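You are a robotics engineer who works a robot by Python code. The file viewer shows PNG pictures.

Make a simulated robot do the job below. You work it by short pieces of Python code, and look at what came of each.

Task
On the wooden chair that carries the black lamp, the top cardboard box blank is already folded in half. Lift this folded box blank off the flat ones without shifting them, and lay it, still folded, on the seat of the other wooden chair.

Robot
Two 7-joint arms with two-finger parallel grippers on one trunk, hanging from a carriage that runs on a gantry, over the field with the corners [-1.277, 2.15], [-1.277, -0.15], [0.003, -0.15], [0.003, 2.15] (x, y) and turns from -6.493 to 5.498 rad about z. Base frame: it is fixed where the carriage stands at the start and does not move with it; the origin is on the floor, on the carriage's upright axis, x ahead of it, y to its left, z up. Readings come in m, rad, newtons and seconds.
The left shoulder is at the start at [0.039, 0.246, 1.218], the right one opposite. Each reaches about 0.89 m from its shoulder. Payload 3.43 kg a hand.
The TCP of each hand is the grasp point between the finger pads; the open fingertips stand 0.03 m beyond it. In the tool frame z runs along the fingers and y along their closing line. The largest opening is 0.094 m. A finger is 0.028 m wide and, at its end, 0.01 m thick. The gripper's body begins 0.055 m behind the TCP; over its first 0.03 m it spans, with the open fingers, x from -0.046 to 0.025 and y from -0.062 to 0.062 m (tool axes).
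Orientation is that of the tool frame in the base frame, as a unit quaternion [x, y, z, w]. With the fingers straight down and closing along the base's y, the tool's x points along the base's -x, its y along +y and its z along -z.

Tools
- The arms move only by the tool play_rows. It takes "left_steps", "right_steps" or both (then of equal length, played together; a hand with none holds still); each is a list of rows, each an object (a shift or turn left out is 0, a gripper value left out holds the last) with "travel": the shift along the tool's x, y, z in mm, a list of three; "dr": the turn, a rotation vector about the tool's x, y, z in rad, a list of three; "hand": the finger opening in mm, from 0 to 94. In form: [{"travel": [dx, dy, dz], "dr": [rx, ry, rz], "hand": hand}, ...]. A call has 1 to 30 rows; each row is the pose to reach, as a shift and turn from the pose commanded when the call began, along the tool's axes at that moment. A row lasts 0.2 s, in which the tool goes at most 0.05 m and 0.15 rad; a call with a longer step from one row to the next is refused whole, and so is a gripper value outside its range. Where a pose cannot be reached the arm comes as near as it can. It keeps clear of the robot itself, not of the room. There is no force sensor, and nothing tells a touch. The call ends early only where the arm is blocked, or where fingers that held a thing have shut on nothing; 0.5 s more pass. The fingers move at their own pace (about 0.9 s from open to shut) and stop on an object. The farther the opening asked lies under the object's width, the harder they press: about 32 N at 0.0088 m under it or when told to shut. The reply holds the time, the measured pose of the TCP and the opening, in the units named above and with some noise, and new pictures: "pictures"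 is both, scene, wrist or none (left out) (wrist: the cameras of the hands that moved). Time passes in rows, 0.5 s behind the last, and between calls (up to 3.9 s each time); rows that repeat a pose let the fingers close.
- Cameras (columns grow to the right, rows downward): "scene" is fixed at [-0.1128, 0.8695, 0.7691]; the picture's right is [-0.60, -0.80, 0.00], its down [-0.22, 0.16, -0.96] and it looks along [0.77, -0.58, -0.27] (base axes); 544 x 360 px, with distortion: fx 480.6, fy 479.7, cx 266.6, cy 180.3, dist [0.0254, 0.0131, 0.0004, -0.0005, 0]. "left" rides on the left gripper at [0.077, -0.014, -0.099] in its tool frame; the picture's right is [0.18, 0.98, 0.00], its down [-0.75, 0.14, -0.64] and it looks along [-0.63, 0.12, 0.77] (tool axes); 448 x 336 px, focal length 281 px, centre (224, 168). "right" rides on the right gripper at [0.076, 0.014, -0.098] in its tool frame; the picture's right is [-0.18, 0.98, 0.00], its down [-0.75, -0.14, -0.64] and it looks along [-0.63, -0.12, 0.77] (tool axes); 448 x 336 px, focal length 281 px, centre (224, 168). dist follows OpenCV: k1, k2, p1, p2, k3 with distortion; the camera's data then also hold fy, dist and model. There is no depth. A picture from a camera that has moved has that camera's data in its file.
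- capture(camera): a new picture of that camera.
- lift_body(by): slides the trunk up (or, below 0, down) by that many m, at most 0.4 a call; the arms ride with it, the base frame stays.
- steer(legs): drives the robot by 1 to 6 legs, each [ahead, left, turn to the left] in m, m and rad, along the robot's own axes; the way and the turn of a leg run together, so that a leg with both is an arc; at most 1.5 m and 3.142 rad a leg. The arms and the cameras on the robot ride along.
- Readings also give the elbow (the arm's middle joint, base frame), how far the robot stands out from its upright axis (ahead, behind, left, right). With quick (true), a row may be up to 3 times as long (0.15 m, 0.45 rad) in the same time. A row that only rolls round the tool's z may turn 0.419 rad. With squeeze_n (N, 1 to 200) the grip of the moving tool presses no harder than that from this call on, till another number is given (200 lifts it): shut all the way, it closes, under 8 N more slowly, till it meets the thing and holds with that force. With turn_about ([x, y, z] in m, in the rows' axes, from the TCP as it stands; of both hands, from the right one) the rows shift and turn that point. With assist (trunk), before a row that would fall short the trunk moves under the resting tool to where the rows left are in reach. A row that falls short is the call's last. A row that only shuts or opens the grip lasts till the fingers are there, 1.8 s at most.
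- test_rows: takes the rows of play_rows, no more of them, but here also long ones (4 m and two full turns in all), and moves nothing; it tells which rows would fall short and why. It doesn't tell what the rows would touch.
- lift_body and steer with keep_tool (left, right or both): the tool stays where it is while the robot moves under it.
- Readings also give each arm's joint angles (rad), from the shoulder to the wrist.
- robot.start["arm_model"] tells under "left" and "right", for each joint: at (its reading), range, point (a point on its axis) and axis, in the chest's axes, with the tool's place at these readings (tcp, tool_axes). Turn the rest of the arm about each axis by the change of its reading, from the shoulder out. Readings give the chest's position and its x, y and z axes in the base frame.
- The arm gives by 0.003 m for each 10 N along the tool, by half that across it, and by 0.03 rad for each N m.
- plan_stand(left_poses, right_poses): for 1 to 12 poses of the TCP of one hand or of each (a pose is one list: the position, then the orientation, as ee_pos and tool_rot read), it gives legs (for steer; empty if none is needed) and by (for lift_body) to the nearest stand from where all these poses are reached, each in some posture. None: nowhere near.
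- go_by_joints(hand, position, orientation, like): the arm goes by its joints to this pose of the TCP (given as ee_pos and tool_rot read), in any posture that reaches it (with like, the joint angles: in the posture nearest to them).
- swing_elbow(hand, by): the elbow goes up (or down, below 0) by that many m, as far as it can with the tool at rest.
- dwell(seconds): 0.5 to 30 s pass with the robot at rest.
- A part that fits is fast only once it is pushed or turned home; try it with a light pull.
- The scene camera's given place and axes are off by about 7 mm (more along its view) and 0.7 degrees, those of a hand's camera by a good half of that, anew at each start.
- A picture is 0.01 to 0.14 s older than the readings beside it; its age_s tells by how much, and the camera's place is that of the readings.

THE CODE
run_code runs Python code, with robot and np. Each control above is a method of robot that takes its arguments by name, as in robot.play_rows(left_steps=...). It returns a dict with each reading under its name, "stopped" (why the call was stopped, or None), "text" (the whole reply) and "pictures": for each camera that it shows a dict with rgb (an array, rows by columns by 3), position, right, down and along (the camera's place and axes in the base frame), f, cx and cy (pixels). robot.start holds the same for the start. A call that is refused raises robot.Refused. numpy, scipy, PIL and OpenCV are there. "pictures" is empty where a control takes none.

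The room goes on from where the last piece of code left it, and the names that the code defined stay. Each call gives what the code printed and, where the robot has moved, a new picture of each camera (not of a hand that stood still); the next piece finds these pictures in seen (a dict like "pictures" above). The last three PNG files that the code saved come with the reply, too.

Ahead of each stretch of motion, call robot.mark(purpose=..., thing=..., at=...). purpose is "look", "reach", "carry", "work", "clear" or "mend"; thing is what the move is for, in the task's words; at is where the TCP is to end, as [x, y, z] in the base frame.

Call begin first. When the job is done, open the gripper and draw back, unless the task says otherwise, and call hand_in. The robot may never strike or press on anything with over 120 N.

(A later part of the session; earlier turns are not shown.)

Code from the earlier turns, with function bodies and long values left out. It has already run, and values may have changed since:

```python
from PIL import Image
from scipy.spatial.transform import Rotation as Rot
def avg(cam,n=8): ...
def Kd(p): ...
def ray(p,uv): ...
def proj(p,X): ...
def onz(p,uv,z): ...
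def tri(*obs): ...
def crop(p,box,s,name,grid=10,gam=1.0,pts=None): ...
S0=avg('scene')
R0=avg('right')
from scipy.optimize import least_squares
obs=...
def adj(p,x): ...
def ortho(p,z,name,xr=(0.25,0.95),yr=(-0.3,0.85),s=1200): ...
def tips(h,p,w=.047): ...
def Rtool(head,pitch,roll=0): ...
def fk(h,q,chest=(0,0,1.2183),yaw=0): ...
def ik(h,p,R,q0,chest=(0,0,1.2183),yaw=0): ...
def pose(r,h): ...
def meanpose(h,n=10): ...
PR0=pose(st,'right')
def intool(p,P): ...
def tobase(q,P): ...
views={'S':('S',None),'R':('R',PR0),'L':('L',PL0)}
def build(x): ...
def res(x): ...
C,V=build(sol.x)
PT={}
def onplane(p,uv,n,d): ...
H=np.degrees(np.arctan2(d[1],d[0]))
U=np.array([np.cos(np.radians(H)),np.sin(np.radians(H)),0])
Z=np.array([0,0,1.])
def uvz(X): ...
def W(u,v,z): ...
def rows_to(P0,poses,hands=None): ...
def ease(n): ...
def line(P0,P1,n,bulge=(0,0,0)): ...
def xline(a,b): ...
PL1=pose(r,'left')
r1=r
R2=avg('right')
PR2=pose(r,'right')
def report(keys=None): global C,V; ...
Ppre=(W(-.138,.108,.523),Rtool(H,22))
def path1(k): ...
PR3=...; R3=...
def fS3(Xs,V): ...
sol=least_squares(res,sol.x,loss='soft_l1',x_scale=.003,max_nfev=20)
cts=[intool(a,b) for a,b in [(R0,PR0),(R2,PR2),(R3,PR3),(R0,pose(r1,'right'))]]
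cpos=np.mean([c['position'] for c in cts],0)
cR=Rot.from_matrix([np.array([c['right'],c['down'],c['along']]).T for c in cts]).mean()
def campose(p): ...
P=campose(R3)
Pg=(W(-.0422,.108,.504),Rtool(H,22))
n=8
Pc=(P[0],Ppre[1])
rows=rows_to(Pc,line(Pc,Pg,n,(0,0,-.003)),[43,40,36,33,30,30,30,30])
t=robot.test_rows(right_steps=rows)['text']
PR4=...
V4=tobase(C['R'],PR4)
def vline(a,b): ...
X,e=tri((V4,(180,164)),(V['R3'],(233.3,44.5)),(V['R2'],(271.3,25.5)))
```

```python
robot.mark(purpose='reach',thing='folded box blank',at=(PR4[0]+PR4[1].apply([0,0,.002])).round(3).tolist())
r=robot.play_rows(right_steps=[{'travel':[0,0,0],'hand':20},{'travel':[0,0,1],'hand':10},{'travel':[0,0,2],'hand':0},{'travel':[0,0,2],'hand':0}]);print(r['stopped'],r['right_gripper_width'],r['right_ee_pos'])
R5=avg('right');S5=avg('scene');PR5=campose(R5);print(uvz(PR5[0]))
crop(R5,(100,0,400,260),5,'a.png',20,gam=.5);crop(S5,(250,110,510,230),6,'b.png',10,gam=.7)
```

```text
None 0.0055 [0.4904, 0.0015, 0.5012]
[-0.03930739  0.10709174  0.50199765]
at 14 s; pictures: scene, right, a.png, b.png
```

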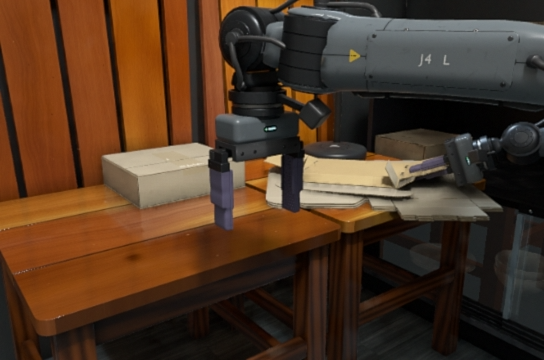

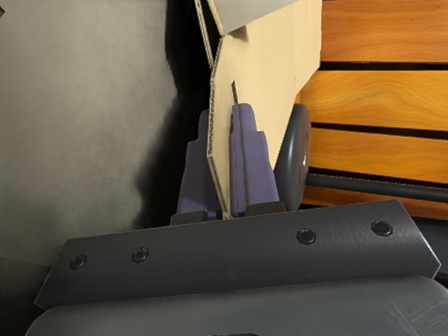

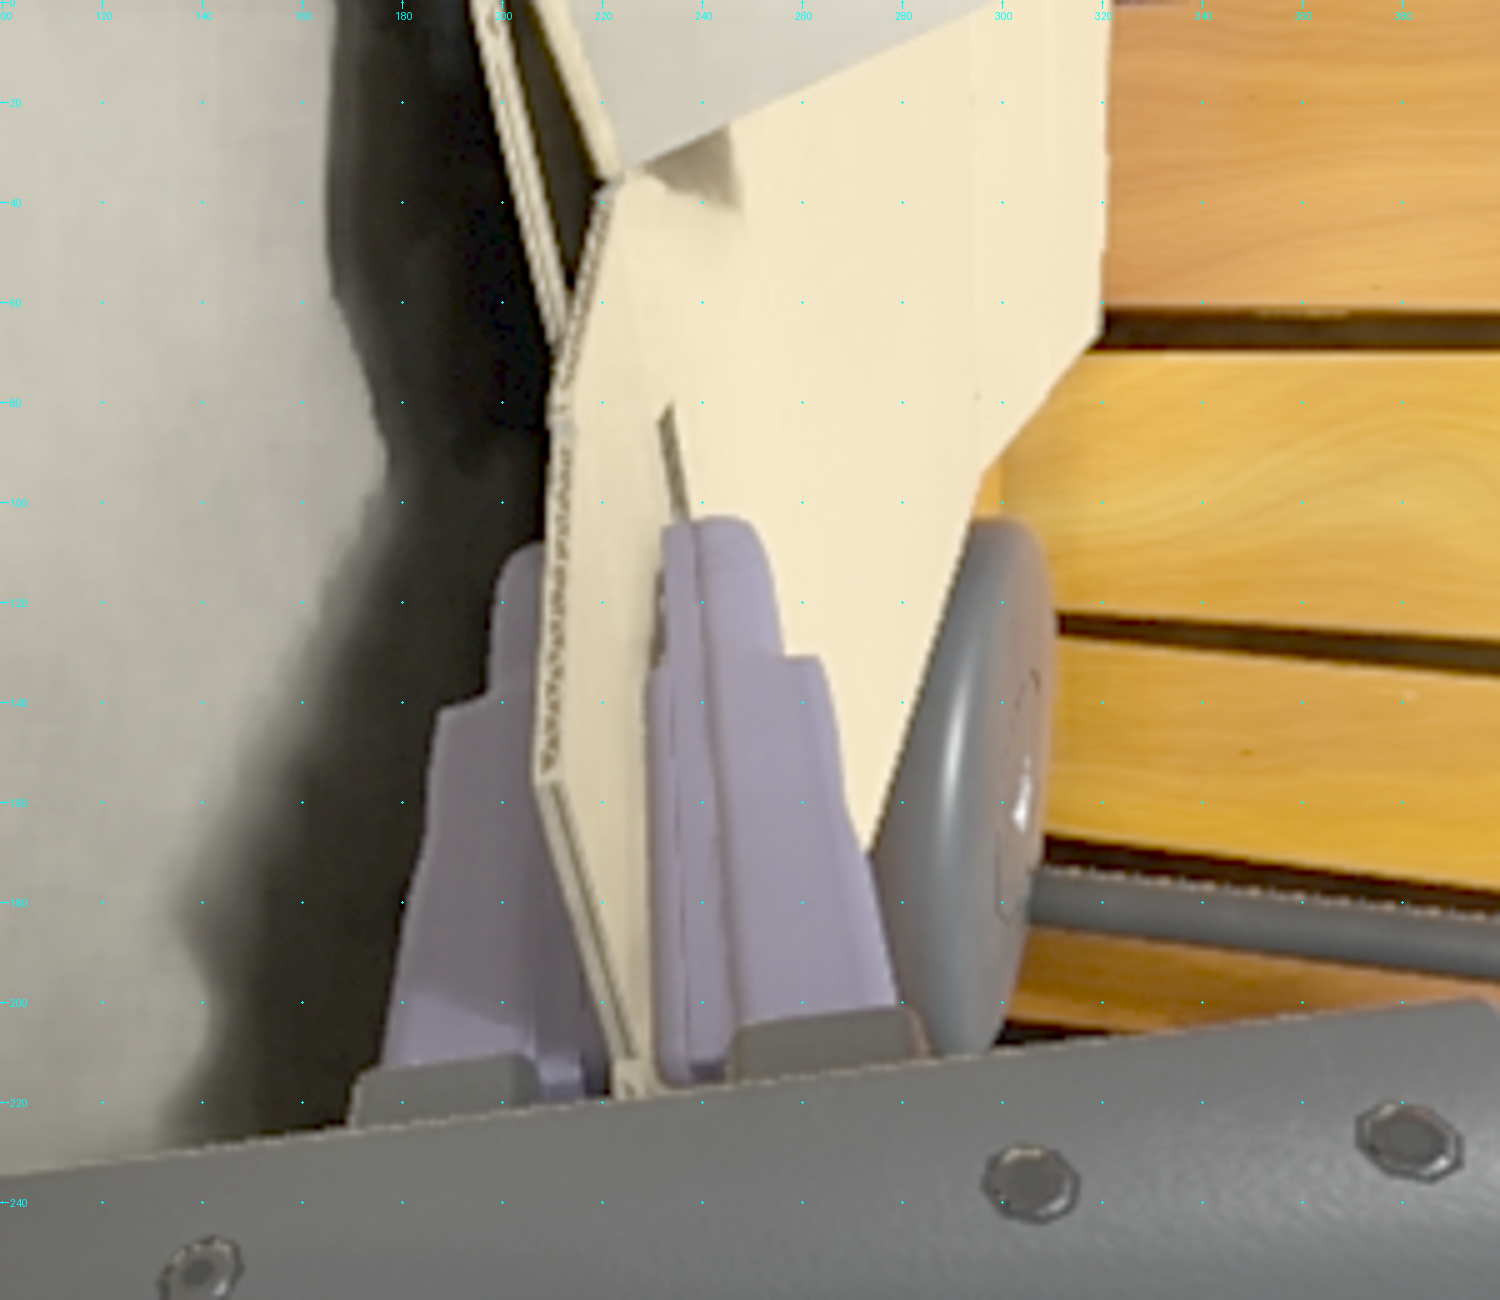

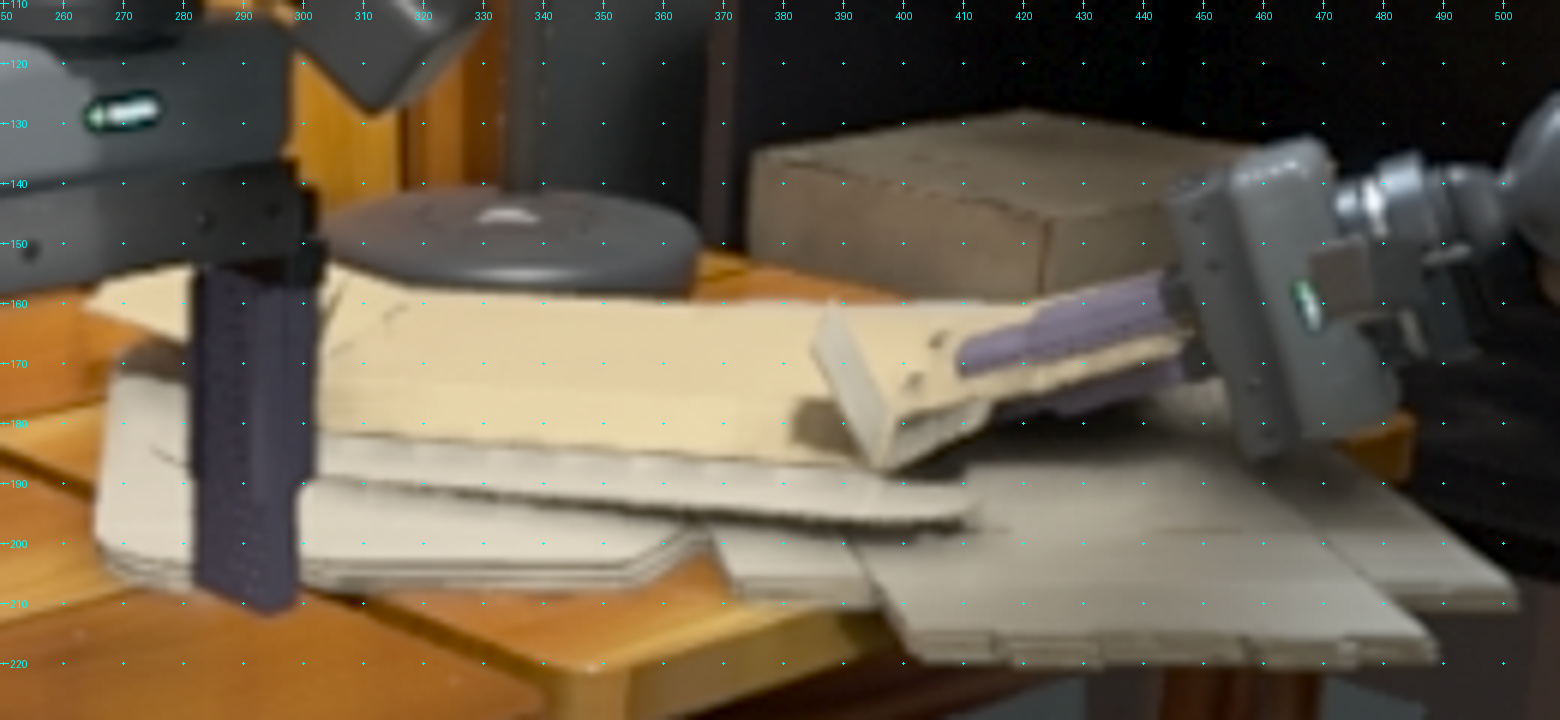

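```python
Pc=(PR5[0],Rtool(H,22));Pl=(PR5[0]+[0,0,.09],Rtool(H,13))
rows=rows_to(Pc,line(Pc,Pl,8))
t=robot.test_rows(right_steps=rows)['text'];print(t)
if 'every row' in t:
    robot.mark(purpose='carry',thing='folded box blank',at=Pl[0].round(3).tolist())
    r=robot.play_rows(right_steps=rows);print(r['text'])
    R6=avg('right');S6=avg('scene');PR6=campose(R6);print(uvz(PR6[0]))
    crop(R6,(100,0,400,260),4,'a.png',20,gam=.5);crop(S6,(250,80,510,230),6,'b.png',10,gam=.7)
```

```text
every row is in reach
t: 16.2
left_ee_pos: [0.3567, 0.5325, 0.5812]
left_tool_rot: [0.001, 1.0, 0.0, 0.0]
left_gripper_width: 0.0939
left_joint angles: [-0.161, -0.061, 0.332, 1.892, -0.033, -1.721, -0.304]
left_elbow: [0.017, 0.4173, 0.7479]
right_ee_pos: [0.49, 0.002, 0.5921]
right_tool_rot: [0.393, 0.677, 0.539, 0.311]
right_gripper_width: 0.0055
right_joint angles: [-0.124, -0.213, 0.49, 1.48, -0.955, -0.169, 1.244]
right_elbow: [0.0253, -0.0068, 0.7502]
right joints allow a turn about the tool's z of: [0.0, -5.411]
trunk travel left (down, up): [-0.321, 0.46]
robot x, y, heading: [0.0015, 0.1791, 0.003]
stands out: [0.525, 0.094, 0.415, 0.365]
chest position: [-0.0008, 0.1795, 1.0875]
chest axes: [[1.0, -0.0016, 0.0], [0.0016, 1.0, -0.0001], [0.0, 0.0001, 1.0]]
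[-0.04014084  0.10817457  0.59098714]
at 16 s; pictures: scene, right, a.png, b.png
```

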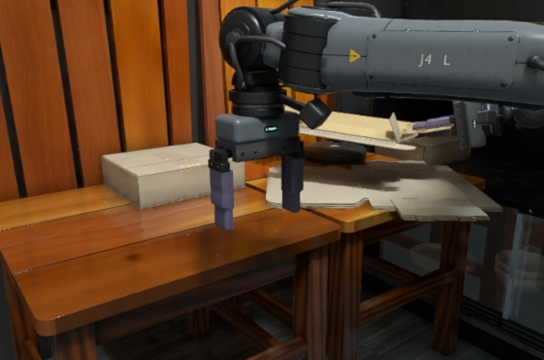

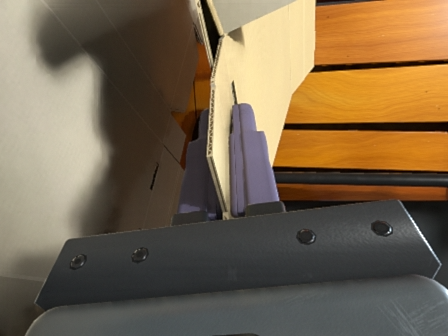

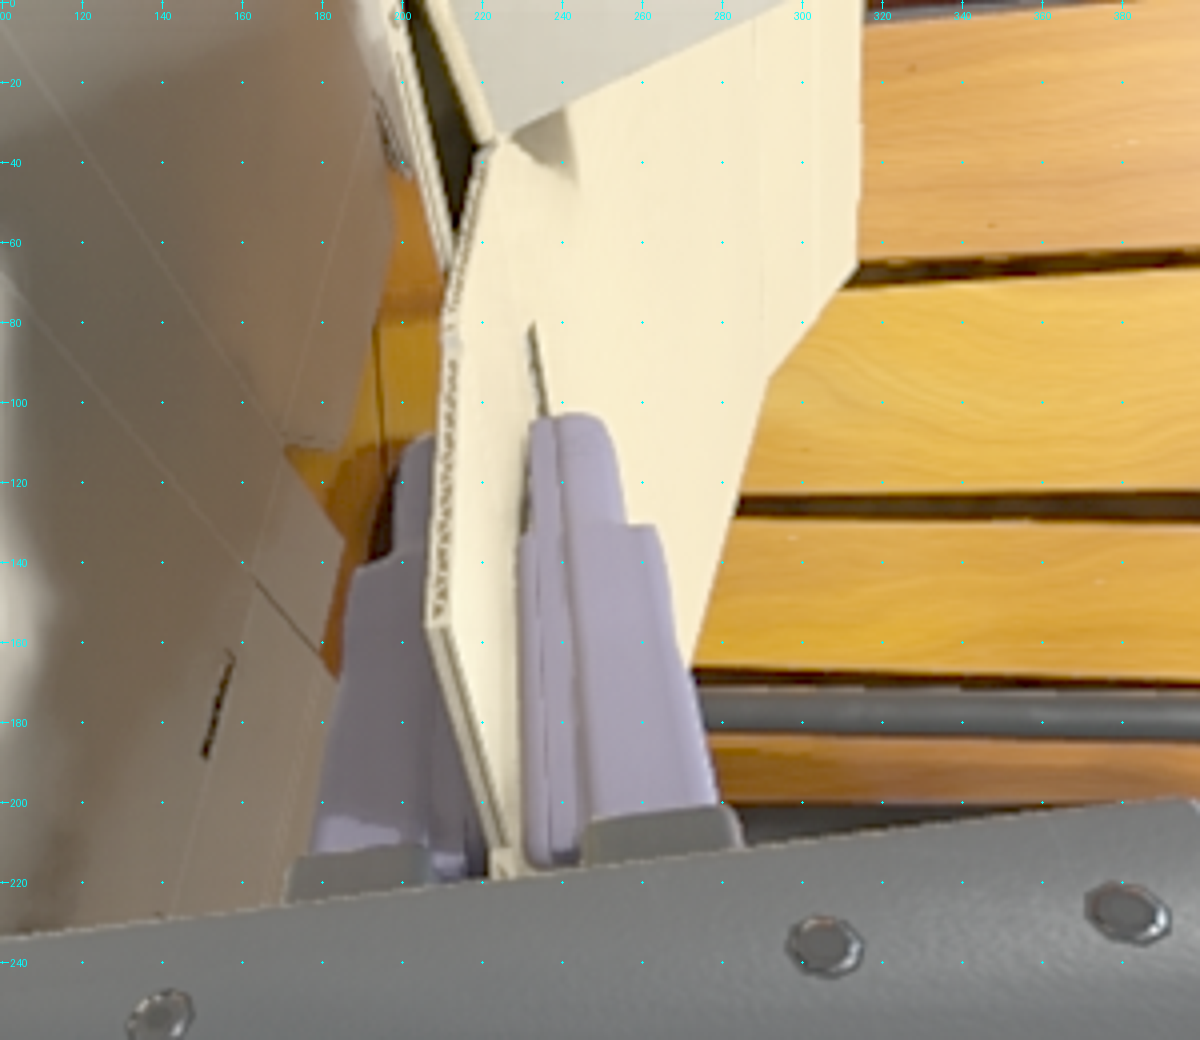

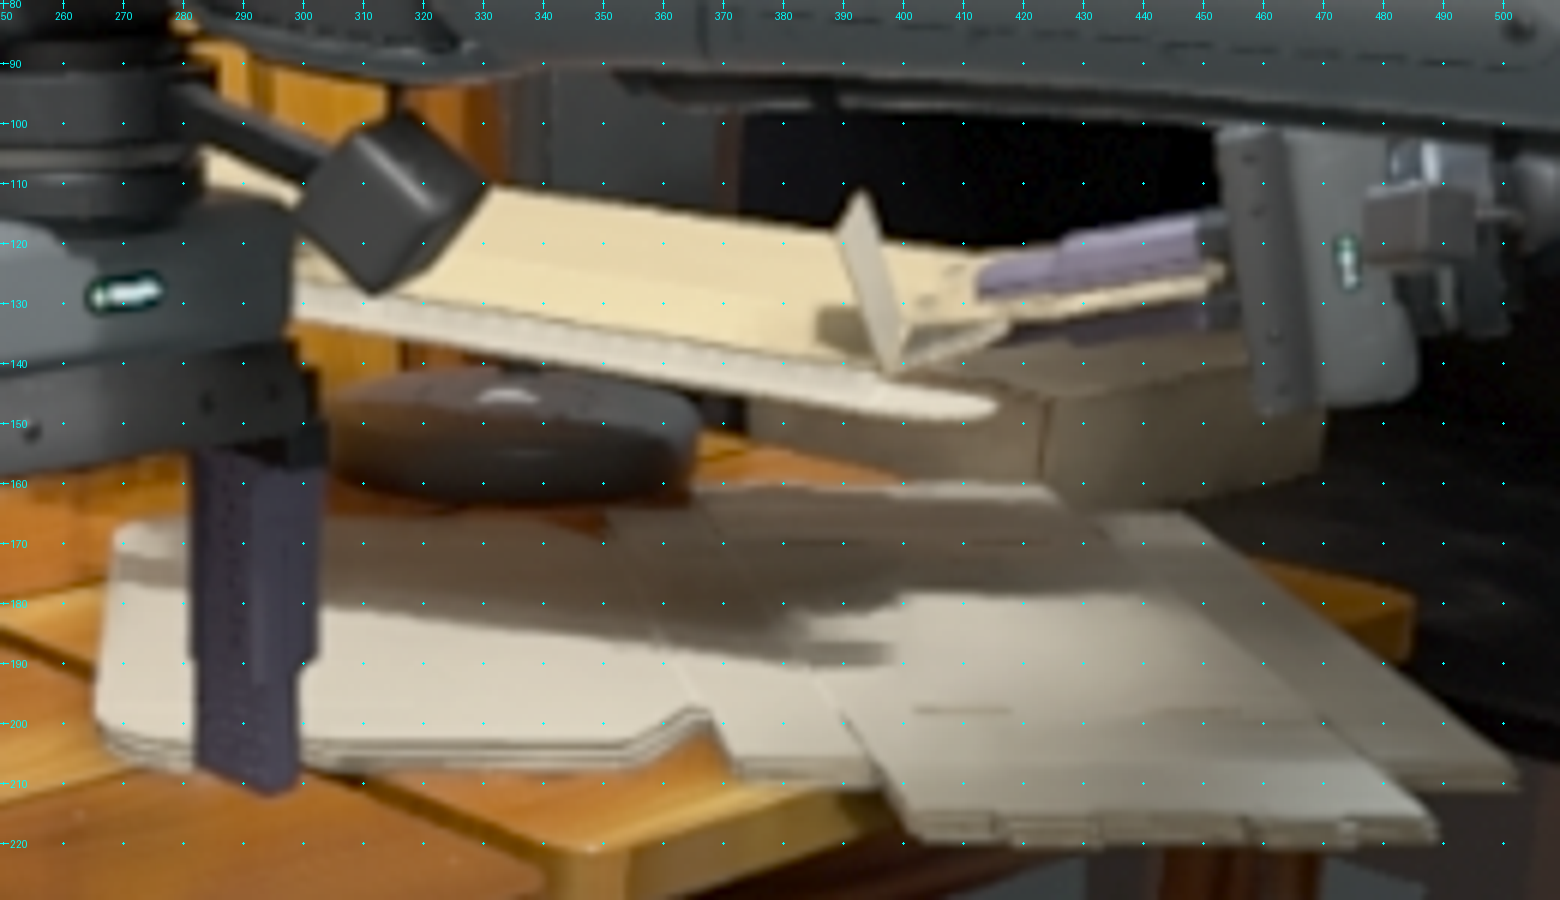

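```python
V1=tobase(C['L'],PL1)
print('seat',[onz(V1,uv,.461).round(3) for uv in [(45,58),(200,87),(380,118),(389,128),(350,190),(30,80)]])
print('back',[onz(V['S'],uv,.461).round(3) for uv in [(20,197),(100,184),(255,161)]],'box top',onplane(V['S'],(137.5,176),(1,0,0),.735),onplane(V['S'],(244,157.5),(1,0,0),.735))
outl=np.array([(-.094,0),(.312,0),(.312,.15),(.25,.17),(.222,.2),(.258,.205),(.255,.23),(.218,.243),(0,.243),(-.037,.23),(-.04,.205),(0,.2),(-.03,.17),(-.094,.15)])
dense=np.concatenate([np.linspace(a,b,25) for a,b in zip(outl,np.roll(outl,-1,0))])-[-.04,.107]
def foot(x,y,h):
    c,s=np.cos(np.radians(h)),np.sin(np.radians(h));return dense@np.array([[c,s],[-s,c]])+[x,y]
def marg(x,y,h):
    F=foot(x,y,h);db=np.hypot(np.maximum(.735-F[:,0],0),np.maximum(F[:,1]-.545,0)).min()
    return np.array([F[:,0].min()-.433,.787-F[:,1].max(),db,np.hypot(F[:,0]-.595,F[:,1]-.31).min()-.025,F[:,1].min()-.295])
for h in (30,45,55,65,75,80,90):
    b=max(((marg(x,y,h).min(),x,y) for x in np.arange(.45,.66,.004) for y in np.arange(.38,.62,.004)));print(h,np.round(b,3),marg(b[1],b[2],h).round(3))
    for by,yaw in [(.5,0),(.42,.25)]:
        q,e=ik('right',np.array([b[1],b[2],.495]),Rtool(h,22),np.array(r['right_joint angles']),(0,by,1.088),yaw);print('    ',by,yaw,q.round(2),round(e,2))
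```

```text
seat [array([0.434, 0.324, 0.461]), array([0.438, 0.514, 0.461]), array([0.439, 0.766, 0.461]), array([0.452, 0.787, 0.461]), array([0.577, 0.789, 0.461]), array([0.467, 0.299, 0.461])]
back [array([0.957, 0.708, 0.461]), array([0.95 , 0.547, 0.461]), array([0.911, 0.147, 0.461])] box top [0.735      0.54112716 0.52678477] [0.735      0.30005538 0.52680256]
30 [0.001 0.506 0.532] [0.005 0.001 0.003 0.105 0.117]
     0.5 0 [-0.01 -0.35  0.1   1.01 -0.39 -0.02  0.98] 0.0
     0.42 0.25 [-0.05 -0.35  0.05  1.07 -0.17  0.08  1.1 ] 0.0
45 [0.004 0.522 0.484] [0.004 0.007 0.005 0.045 0.075]
     0.5 0 [ 0.14 -0.21  0.23  0.9  -0.75 -0.17  0.96] 0.0
     0.42 0.25 [ 0.03 -0.28  0.33  1.06 -0.63 -0.14  0.97] 0.0
55 [0.007 0.542 0.464] [0.01  0.01  0.007 0.024 0.063]
     0.5 0 [ 0.34 -0.06  0.17  0.6  -0.9  -0.13  0.95] 0.0
     0.42 0.25 [ 0.14 -0.12  0.31  0.92 -0.8  -0.16  1.02] 0.0
65 [0.011 0.554 0.436] [0.011 0.014 0.013 0.018 0.047]
     0.5 0 [ 0.63  0.15 -0.82  0.37 -0.72  0.57  1.54] 0.0
     0.42 0.25 [ 0.29  0.04  0.24  0.68 -0.98 -0.11  1.02] 0.0
75 [0.016 0.57  0.416] [0.016 0.02  0.019 0.017 0.041]
     0.5 0 [ 0.74 -0.08  1.48  0.18 -0.   -1.19 -0.75] 0.71
     0.42 0.25 [ 0.57  0.27 -0.63  0.41 -0.84  0.53  1.43] 0.0
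80 [0.019 0.582 0.412] [0.022 0.021 0.022 0.019 0.045]
     0.5 0 [ 0.76 -0.08  1.41  0.18 -0.   -1.21 -0.73] 2.12
     0.42 0.25 [ 0.7   0.27 -1.18  0.33 -0.51  0.87  1.85] 0.0
90 [0.023 0.602 0.412] [0.033 0.023 0.026 0.023 0.063]
     0.5 0 [ 0.79 -0.08  1.28  0.18 -0.   -1.25 -0.72] 4.78
     0.42 0.25 [ 0.77  0.2  -1.67  0.18 -0.    1.09  2.39] 1.72
at 16 s; pictures: none, as the robot has not moved
```

```python
HP=86;XY=(.594,.412);print(marg(*XY,HP).round(3))
Ph=(np.array([*XY,.581]),Rtool(HP,22.5))
for by,yaw in [(.43,.25),(.43,.3),(.40,.35)]:
    Rz=Rot.from_rotvec([0,0,yaw]);Pc=(Rz.apply(PR6[0]-[0,.18,0])+[0,by,0],Rz*Rtool(H,13))
    ps=line(Pc,Ph,10)+line(Ph,(Ph[0]+Ph[1].apply([0,0,-.11]),Ph[1]),5)
    print(by,yaw,Pc[0].round(3),robot.test_rows(right_steps=rows_to(Pc,ps))['text'])
    q=np.array(r['right_joint angles'])
    for i,(p,R) in enumerate(ps):
        q,e=ik('right',p,R,q,(0,by,1.088),yaw)
        if i in(9,14):print('   ',q.round(2),round(e,2))
```

```text
[0.028 0.021 0.025 0.023 0.056]
0.43 0.25 [0.518 0.379 0.591] every row is in reach
    [ 0.73  0.28 -0.25  0.27 -1.3   0.14  1.11] 0.0
    [ 0.52  0.5  -0.18  0.73 -1.42  0.18  1.35] 0.0
0.43 0.3 [0.52  0.405 0.591] every row is in reach
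    [ 0.59  0.28  0.11  0.44 -1.36 -0.15  1.09] 0.0
    [ 0.43  0.54 -0.09  0.82 -1.42  0.17  1.38] 0.0
0.4 0.35 [0.521 0.401 0.591] every row is in reach
    [ 0.5   0.25  0.18  0.6  -1.34 -0.18  1.16] 0.0
    [ 0.35  0.49  0.06  0.92 -1.42  0.07  1.41] 0.0
at 16 s; pictures: scene
```

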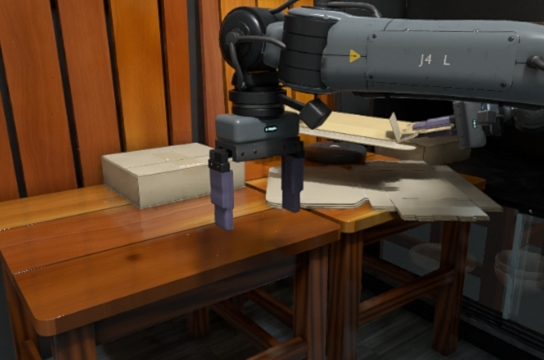

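```python
robot.mark(purpose='carry',thing='folded box blank',at=Ph[0].round(3).tolist())
r=robot.steer(legs=[[0,.23,0],[0,0,.33]]);print(r['text'])
if not r['stopped']:
    Pc=campose(robot.capture(camera='right')['pictures']['right'])
    rows=rows_to(Pc,line(Pc,Ph,11))
    t=robot.test_rows(right_steps=rows)['text'];print(t)
    if 'every row' in t and r['right_gripper_width']>.004:
        r=robot.play_rows(right_steps=rows);print(r['text'])
R7=avg('right');S7=avg('scene');L7=avg('left');PR7=campose(R7);PL7=pose(r,'left');print(PR7[0])
crop(S7,(0,60,400,340),4,'b.png',20,gam=.7)
```

```text
t: 20.2
left_ee_pos: [0.2243, 0.8581, 0.5817]
left_tool_rot: [-0.163, 0.987, 0.0, 0.001]
left_gripper_width: 0.0939
left_joint angles: [-0.161, -0.061, 0.332, 1.892, -0.033, -1.721, -0.304]
left_elbow: [-0.0617, 0.6411, 0.75]
right_ee_pos: [0.522, 0.3982, 0.5919]
right_tool_rot: [0.277, 0.731, 0.584, 0.219]
right_gripper_width: 0.0055
right_joint angles: [-0.152, -0.15, 0.4, 1.492, -0.883, -0.117, 1.304]
right_elbow: [0.0832, 0.2199, 0.7496]
trunk travel left (down, up): [-0.321, 0.46]
robot x, y, heading: [0.003, 0.4094, 0.332]
stands out: [0.525, 0.094, 0.415, 0.364]
chest position: [-0.0003, 0.4091, 1.0883]
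chest axes: [[0.9468, 0.3219, 0.0], [-0.3219, 0.9468, 0.0003], [0.0001, -0.0003, 1.0]]
every row is in reach
t: 22.9
left_ee_pos: [0.2246, 0.8577, 0.5816]
left_tool_rot: [-0.163, 0.987, 0.0, 0.001]
left_gripper_width: 0.0939
left_joint angles: [-0.161, -0.061, 0.33, 1.892, -0.033, -1.719, -0.304]
left_elbow: [-0.0617, 0.6411, 0.75]
right_ee_pos: [0.5958, 0.41, 0.5822]
right_tool_rot: [0.026, 0.832, 0.554, 0.019]
right_gripper_width: 0.0055
right_joint angles: [0.534, 0.288, 0.03, 0.576, -1.314, -0.068, 1.189]
right_elbow: [0.3305, 0.1594, 0.8256]
right joints allow a turn about the tool's z of: [2.094, -6.283]
trunk travel left (down, up): [-0.321, 0.46]
robot x, y, heading: [0.003, 0.4094, 0.332]
stands out: [0.589, 0.094, 0.415, 0.475]
chest position: [0.0001, 0.4088, 1.0883]
chest axes: [[0.9467, 0.3222, 0.0002], [-0.3222, 0.9467, 0.0], [-0.0002, 0.0, 1.0]]
[0.59444315 0.41026173 0.5817545 ]
at 23 s; pictures: scene, right, left, b.png
```

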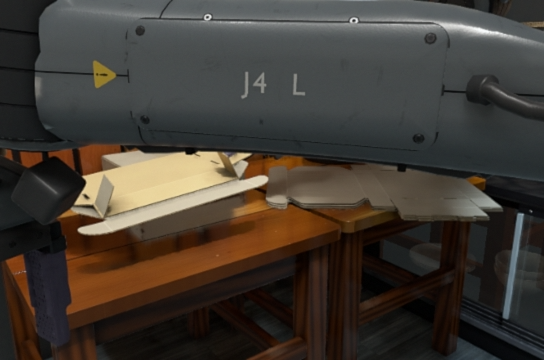

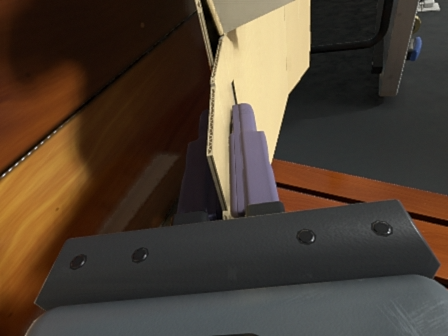

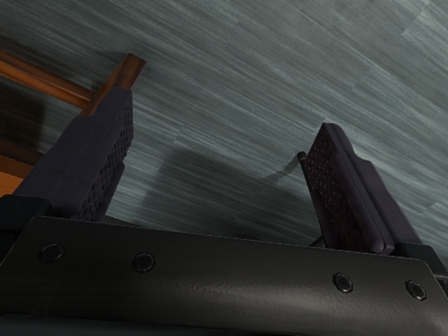

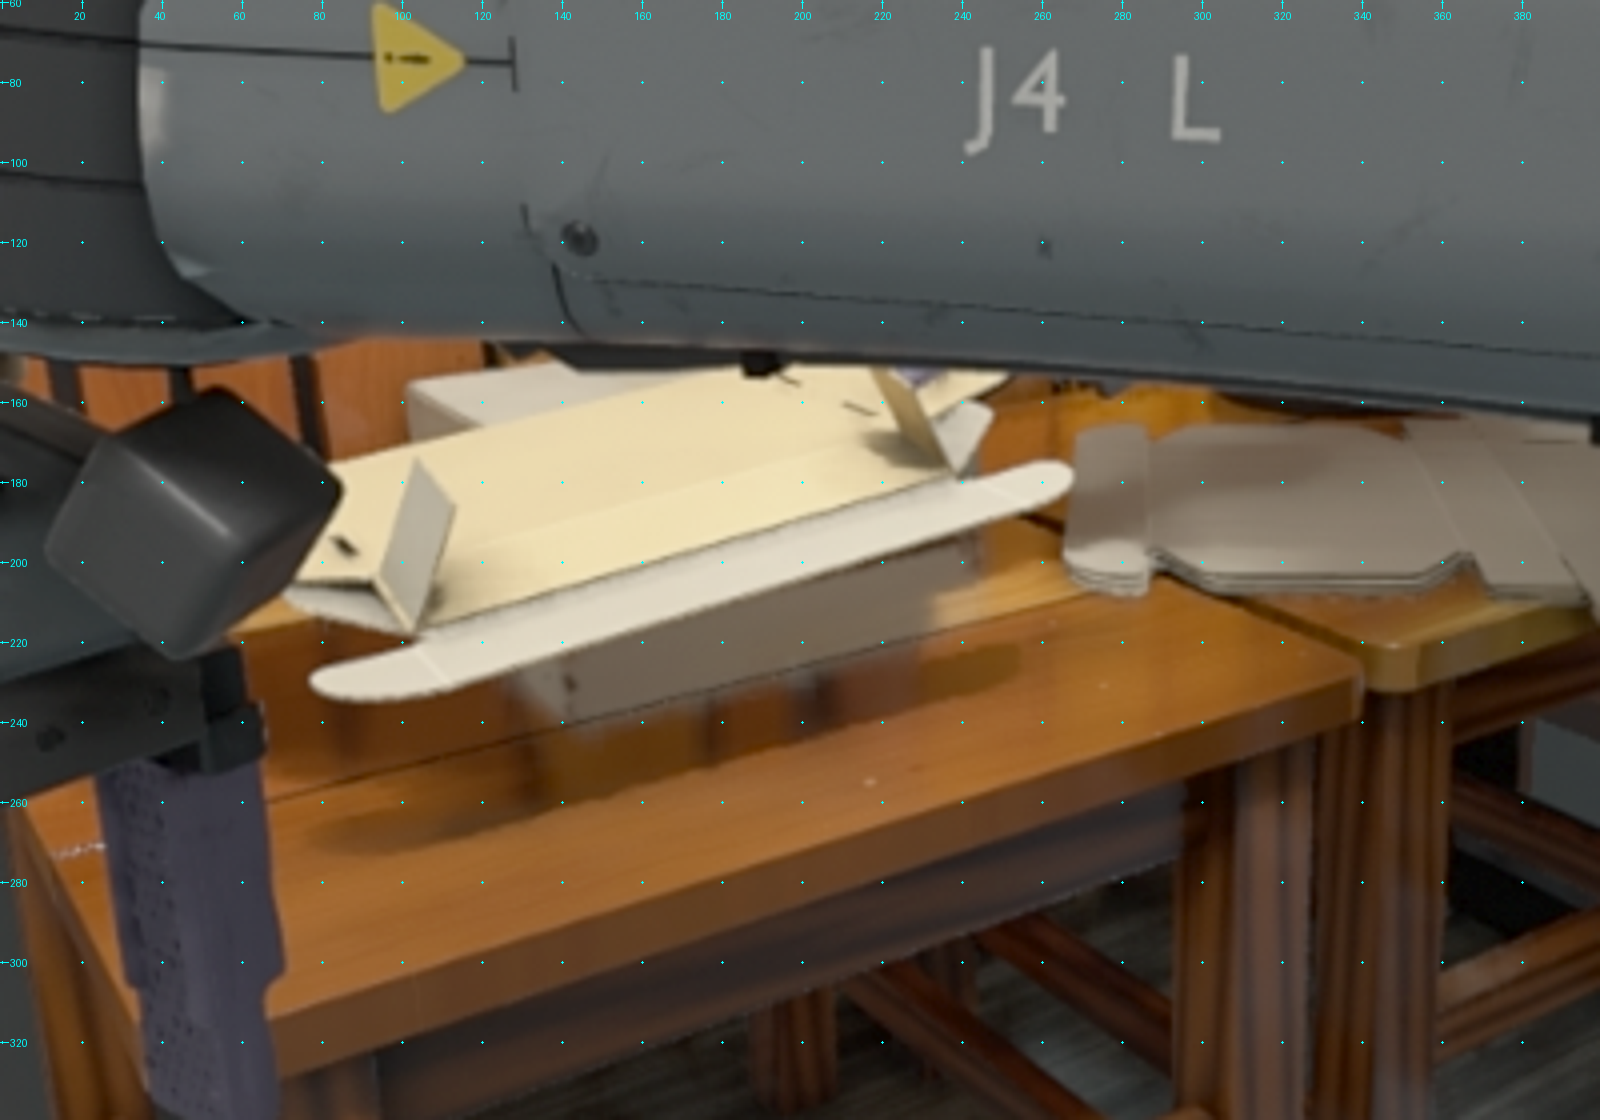

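```python
U2=np.array([np.cos(np.radians(HP)),np.sin(np.radians(HP)),0]);V2=np.array([-U2[1],U2[0],0]);O2=PR7[0]*[1,1,0]+.040*U2-.107*V2
for n,uv,v in [('near rootout',(238.5,178),.193),('far rootout',(103,217),.193),('far lowout',(112,232.5),.243),('near lowout',(254,185.5),.243),('far rootin',(93.5,204),.152),('far slot',(85.5,195.7),.1115),('near slot',(214.5,161.5),.1115)]:
    X=onplane(V['S'],uv,V2,V2@O2+v);print(n,X.round(4),((X-O2)@U2).round(4))
V7=tobase(C['R'],PR7)
crop(R7,(150,0,350,230),5,'a.png',10,gam=.6)
for uv,u in [((287,93),.22),((310,65),.311)]:print(onplane(V7,uv,U2,U2@O2+u).round(4))
print(onz(tobase(C['L'],PL7),(300,157),0))
```

```text
near rootout [0.5118 0.4609 0.5594] 0.0047
far rootout [0.5267 0.6747 0.5376] 0.2191
far lowout [0.477  0.6804 0.5323] 0.2212
near lowout [0.462  0.4657 0.5597] 0.006
far rootin [0.5678 0.6738 0.5451] 0.221
far slot [0.6083 0.6726 0.547 ] 0.2226
near slot [0.5932 0.4565 0.5699] 0.006
[0.7108 0.6628 0.5478]
[0.7163 0.7536 0.5634]
[0.50788461 1.27116738 0.        ]
at 23 s; pictures: a.png
```

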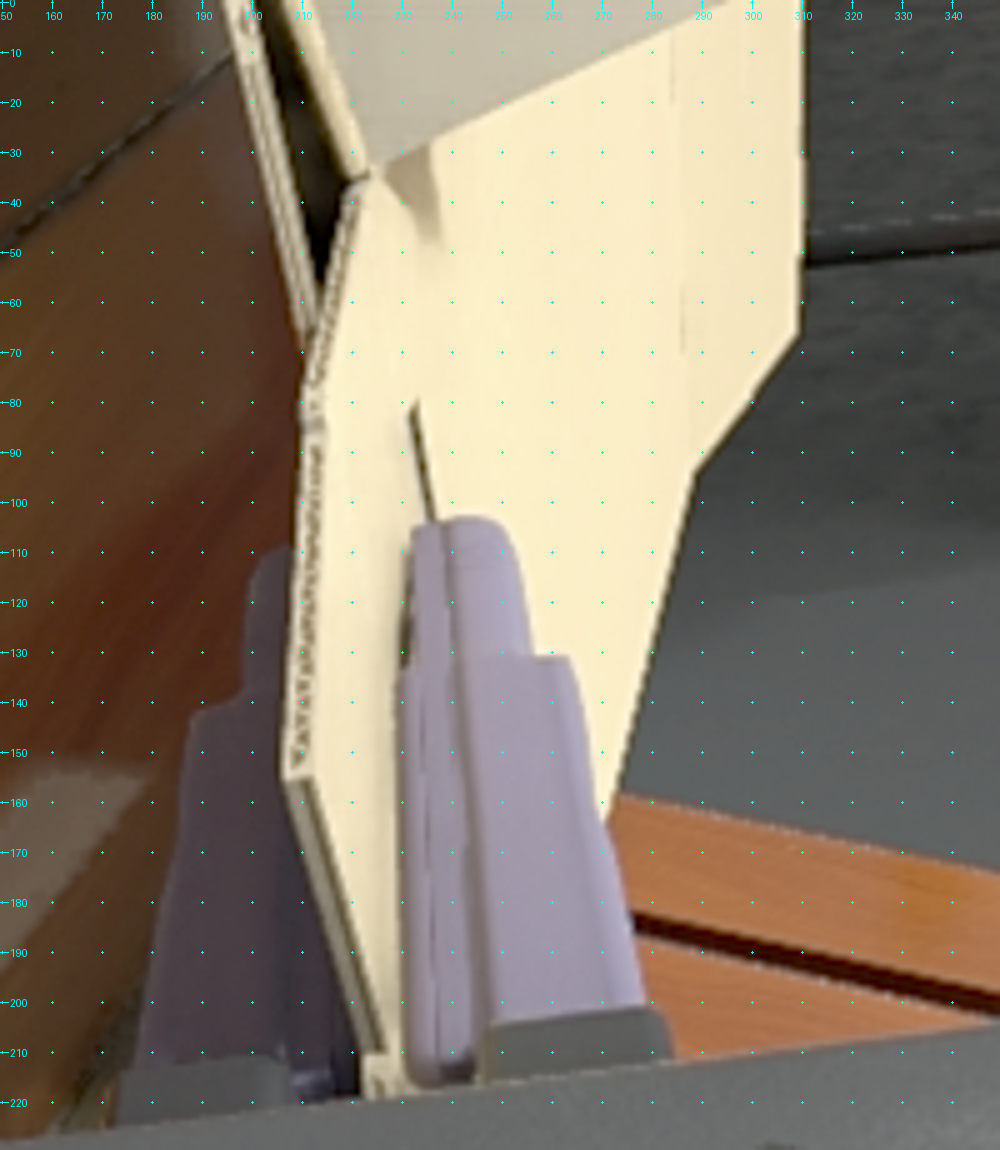

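```python
robot.mark(purpose='carry',thing='folded box blank',at=[.594,.410,.496])
r=robot.lift_body(by=-0.085);print(r['text'])
R8=avg('right');PR8=campose(R8);print(PR8[0],(PR8[1].inv()*Ph[1]).as_rotvec())
crop(R8,(100,0,350,230),5,'a.png',10,gam=.5)
```

```text
t: 24.4
left_ee_pos: [0.225, 0.857, 0.4964]
left_tool_rot: [-0.163, 0.987, 0.0, 0.001]
left_gripper_width: 0.0939
left_joint angles: [-0.161, -0.061, 0.33, 1.894, -0.03, -1.721, -0.305]
left_elbow: [-0.0581, 0.6338, 0.666]
right_ee_pos: [0.5942, 0.4118, 0.4967]
right_tool_rot: [0.027, 0.831, 0.556, 0.02]
right_gripper_width: 0.0054
right_joint angles: [0.531, 0.284, 0.042, 0.578, -1.319, -0.073, 1.187]
right_elbow: [0.3265, 0.1595, 0.7389]
trunk travel left (down, up): [-0.236, 0.545]
robot x, y, heading: [0.003, 0.4094, 0.332]
stands out: [0.588, 0.094, 0.415, 0.475]
chest position: [-0.0004, 0.4087, 1.0033]
chest axes: [[0.9467, 0.3222, 0.0001], [-0.3222, 0.9467, 0.0], [-0.0001, 0.0, 1.0]]
[0.59421733 0.41094096 0.49738361] [ 0.0002872  -0.00078498  0.00059644]
at 24 s; pictures: scene, right, left, a.png
```

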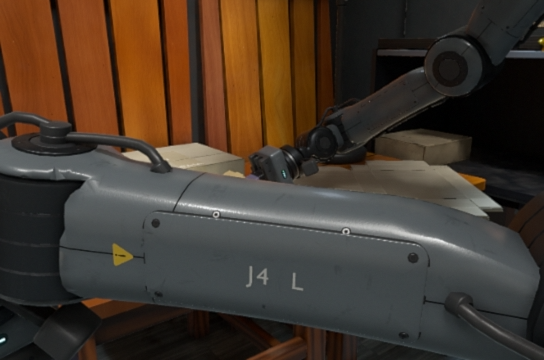

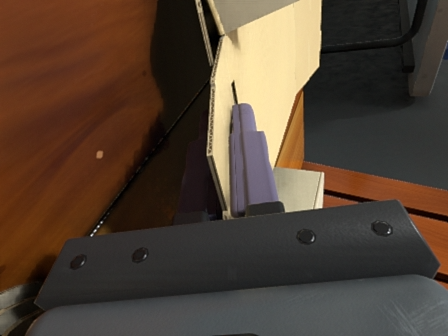

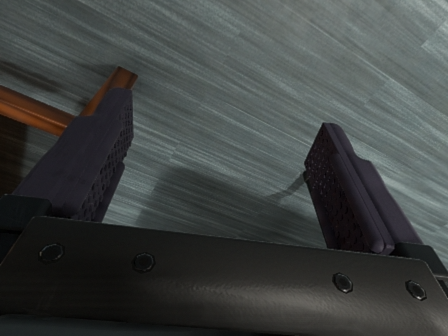

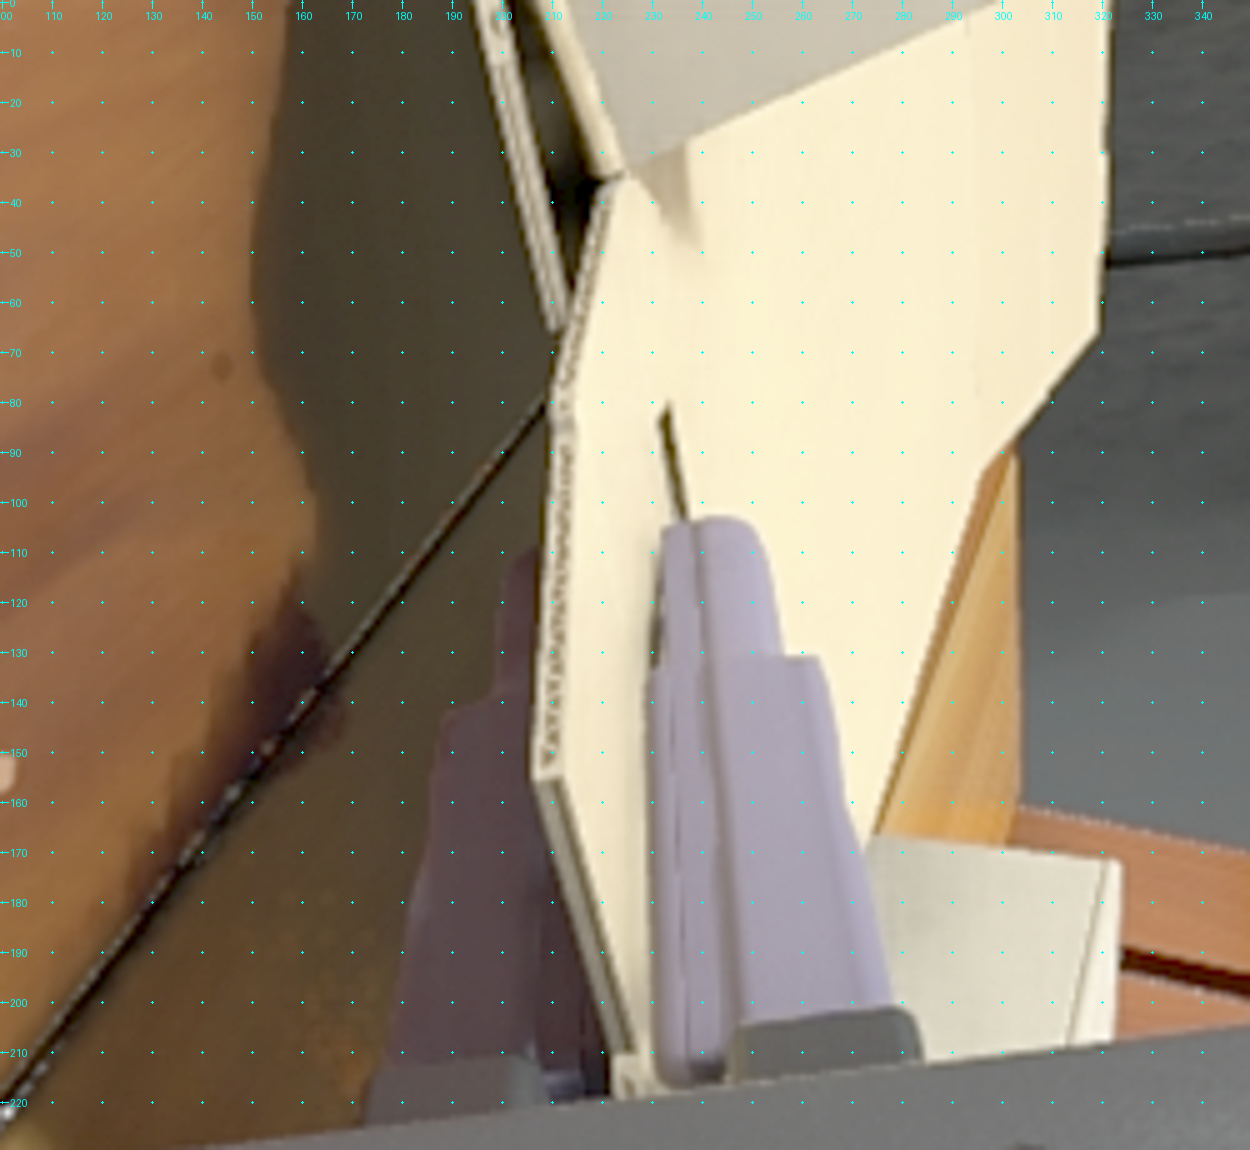

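```python
V8=tobase(C['R'],PR8);X,e=tri((V8,(99.5,154.7)),(V['S'],obs['dot2']['S']),(V['L'],obs['dot2']['L']));print(X,e)
Pc=(PR8[0],Ph[1])
offs=[(0,0),(0,0),(0,0),(0,0),(0,0),(0,0),(.005,0),(.014,.001),(.028,.006),(.046,.013),(.066,.020),(.086,.027),(.102,.033),(.112,.037)]
hands=[10,15,21,27,32,32,32,32,33,37,41,44,44,44]
ps=[(Pc[0]-U2*a+Z*b,Ph[1]) for a,b in offs]
for (p,R),h in list(zip(ps,hands))[5:]:print((p+R.apply([0,-h/2000-.009,.03])).round(3),(p+R.apply([0,-.05,-.053])).round(3))
rows=rows_to(Pc,ps,hands);t=robot.test_rows(right_steps=rows)['text'];print(t)
if 'every row' in t and abs(X[2]-.4605)<.0025:
    robot.mark(purpose='clear',thing='folded box blank',at=ps[-1][0].round(3).tolist())
    r=robot.play_rows(right_steps=rows);print(r['text'])
    R9=avg('right');PR9=campose(R9);crop(R9,(0,0,448,240),4,'a.png',20,gam=.6)
```

```text
[0.56404334 0.37606498 0.46167447] [[-2.9, 1.3], [-0.0, -0.3], [0.6, 0.1]]
[0.595 0.429 0.463] [0.589 0.343 0.471]
[0.595 0.424 0.463] [0.589 0.338 0.471]
[0.595 0.415 0.464] [0.588 0.329 0.472]
[0.594 0.401 0.468] [0.588 0.315 0.477]
[0.592 0.382 0.473] [0.586 0.297 0.484]
[0.591 0.361 0.479] [0.585 0.277 0.491]
[0.589 0.341 0.484] [0.583 0.257 0.498]
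[0.588 0.325 0.49 ] [0.582 0.241 0.504]
[0.588 0.315 0.494] [0.582 0.231 0.508]
every row is in reach
t: 28.4
left_ee_pos: [0.2249, 0.8571, 0.4961]
left_tool_rot: [-0.163, 0.987, 0.0, 0.001]
left_gripper_width: 0.0939
left_joint angles: [-0.161, -0.061, 0.33, 1.892, -0.03, -1.721, -0.305]
left_elbow: [-0.0581, 0.6338, 0.666]
right_ee_pos: [0.5866, 0.2984, 0.5338]
right_tool_rot: [0.027, 0.831, 0.555, 0.021]
right_gripper_width: 0.0433
right_joint angles: [0.386, 0.548, -0.072, 0.871, -1.386, 0.187, 1.401]
right_elbow: [0.3037, 0.0669, 0.7486]
right joints allow a turn about the tool's z of: [1.571, -6.109]
trunk travel left (down, up): [-0.236, 0.545]
robot x, y, heading: [0.003, 0.4094, 0.332]
stands out: [0.547, 0.094, 0.415, 0.58]
chest position: [-0.0005, 0.4087, 1.0034]
chest axes: [[0.9467, 0.3222, 0.0], [-0.3222, 0.9467, 0.0], [0.0, 0.0, 1.0]]
at 28 s; pictures: scene, right, a.png
```

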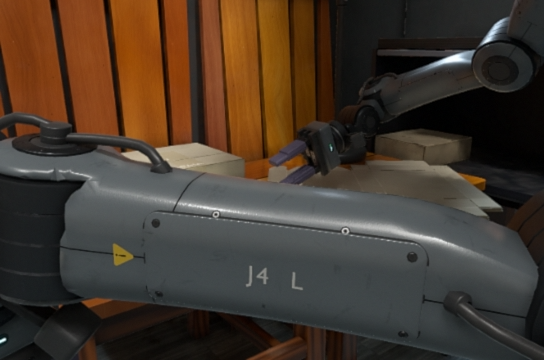

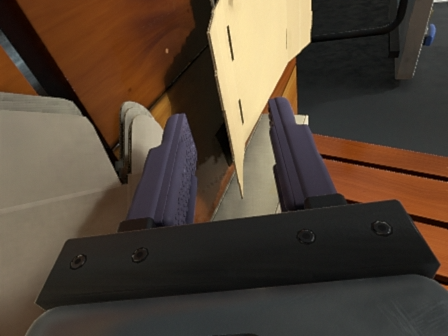

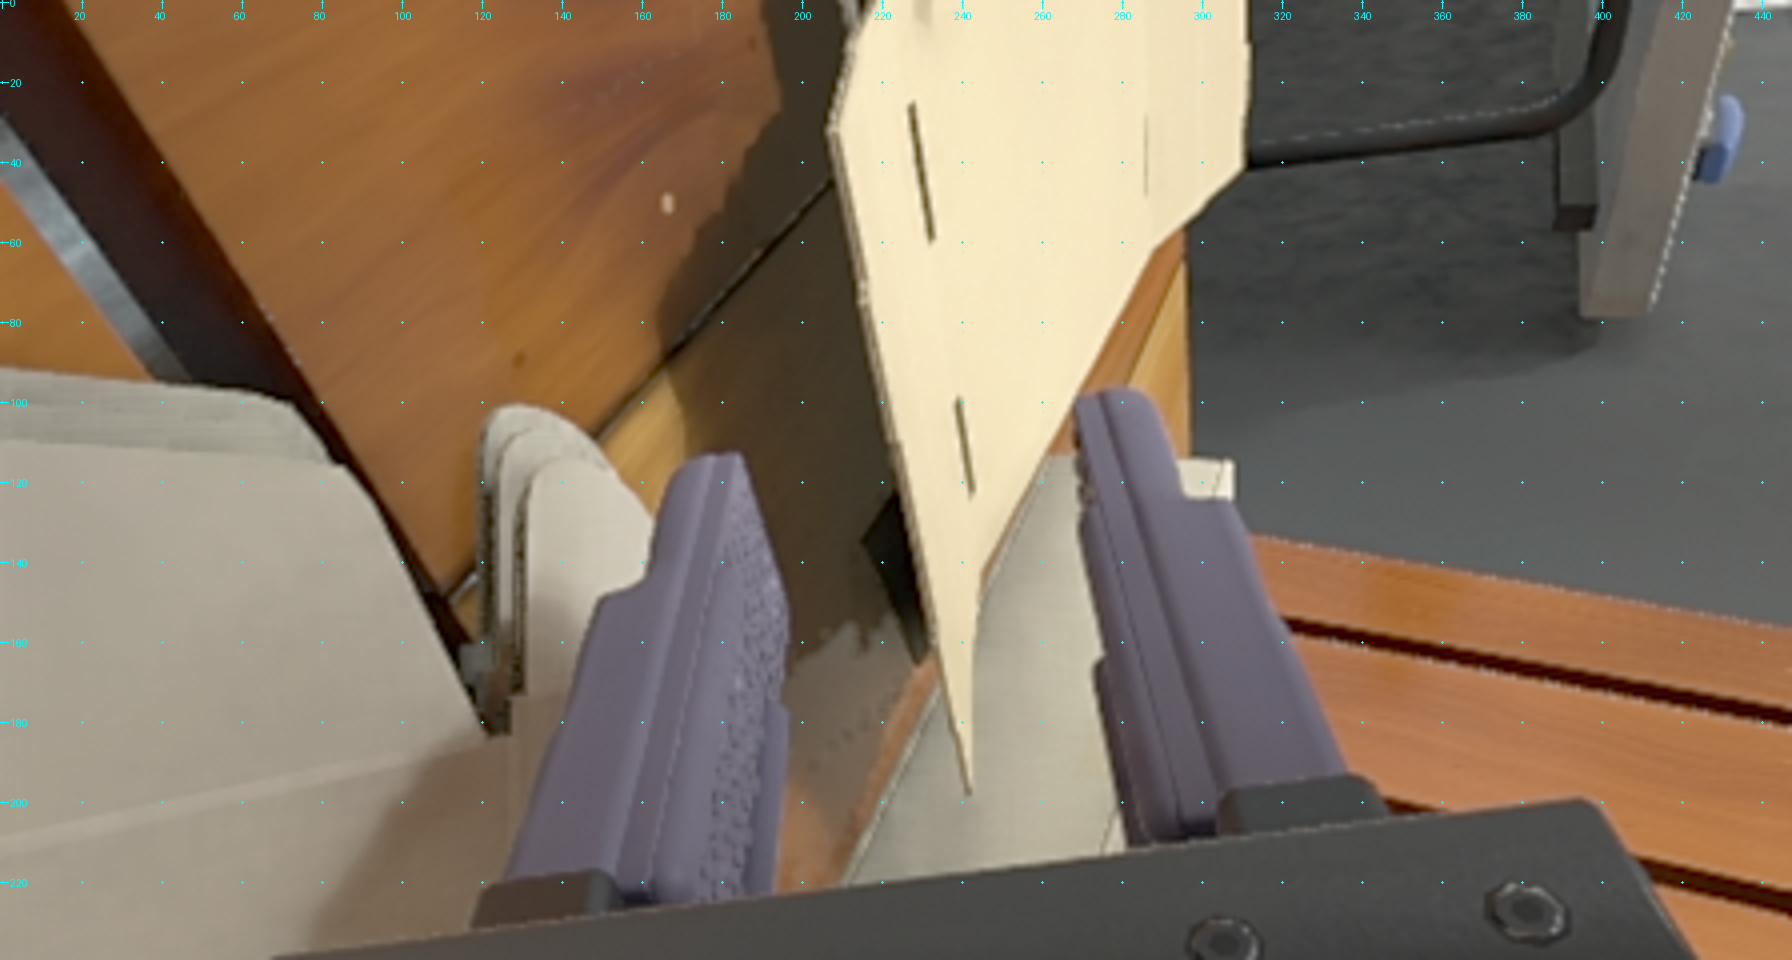

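```python
V9=tobase(C['R'],PR9)
a=onplane(V9,(207.5,32),V2,V2@O2+.146);b=onplane(V9,(229.8,42.5),V2,V2@O2+.1115);tip=PR9[0]+PR9[1].apply([0,-.0217,.03]);print(a,b,tip)
if (a-tip)@U2>.015:
    robot.mark(purpose='clear',thing='folded box blank',at=(PR9[0]+[0,0,.14]).round(3).tolist())
    r=robot.lift_body(by=.14);print(r['stopped'],r['right_ee_pos'])
    S10=avg('scene');R10=avg('right')
    crop(S10,(0,110,380,345),4,'a.png',20,gam=.7)
    A=np.vstack([S0['rgb'][125:230,250:515],S6['rgb'][125:230,250:515],S10['rgb'][125:230,250:515]]);Image.fromarray(A).resize((A.shape[1]*5,A.shape[0]*5),Image.BICUBIC).save('b.png')
    q=dict(V['S']);q['rgb']=S10['rgb'];ortho(q,.463,'c.png')
```

```text
[0.55249862 0.36951481 0.4981605 ] [0.59298139 0.45386768 0.4725613 ] [0.58822985 0.31824806 0.50040849]
None [0.5857, 0.2991, 0.6729]
at 31 s; pictures: scene, right, left, a.png, b.png, c.png
```

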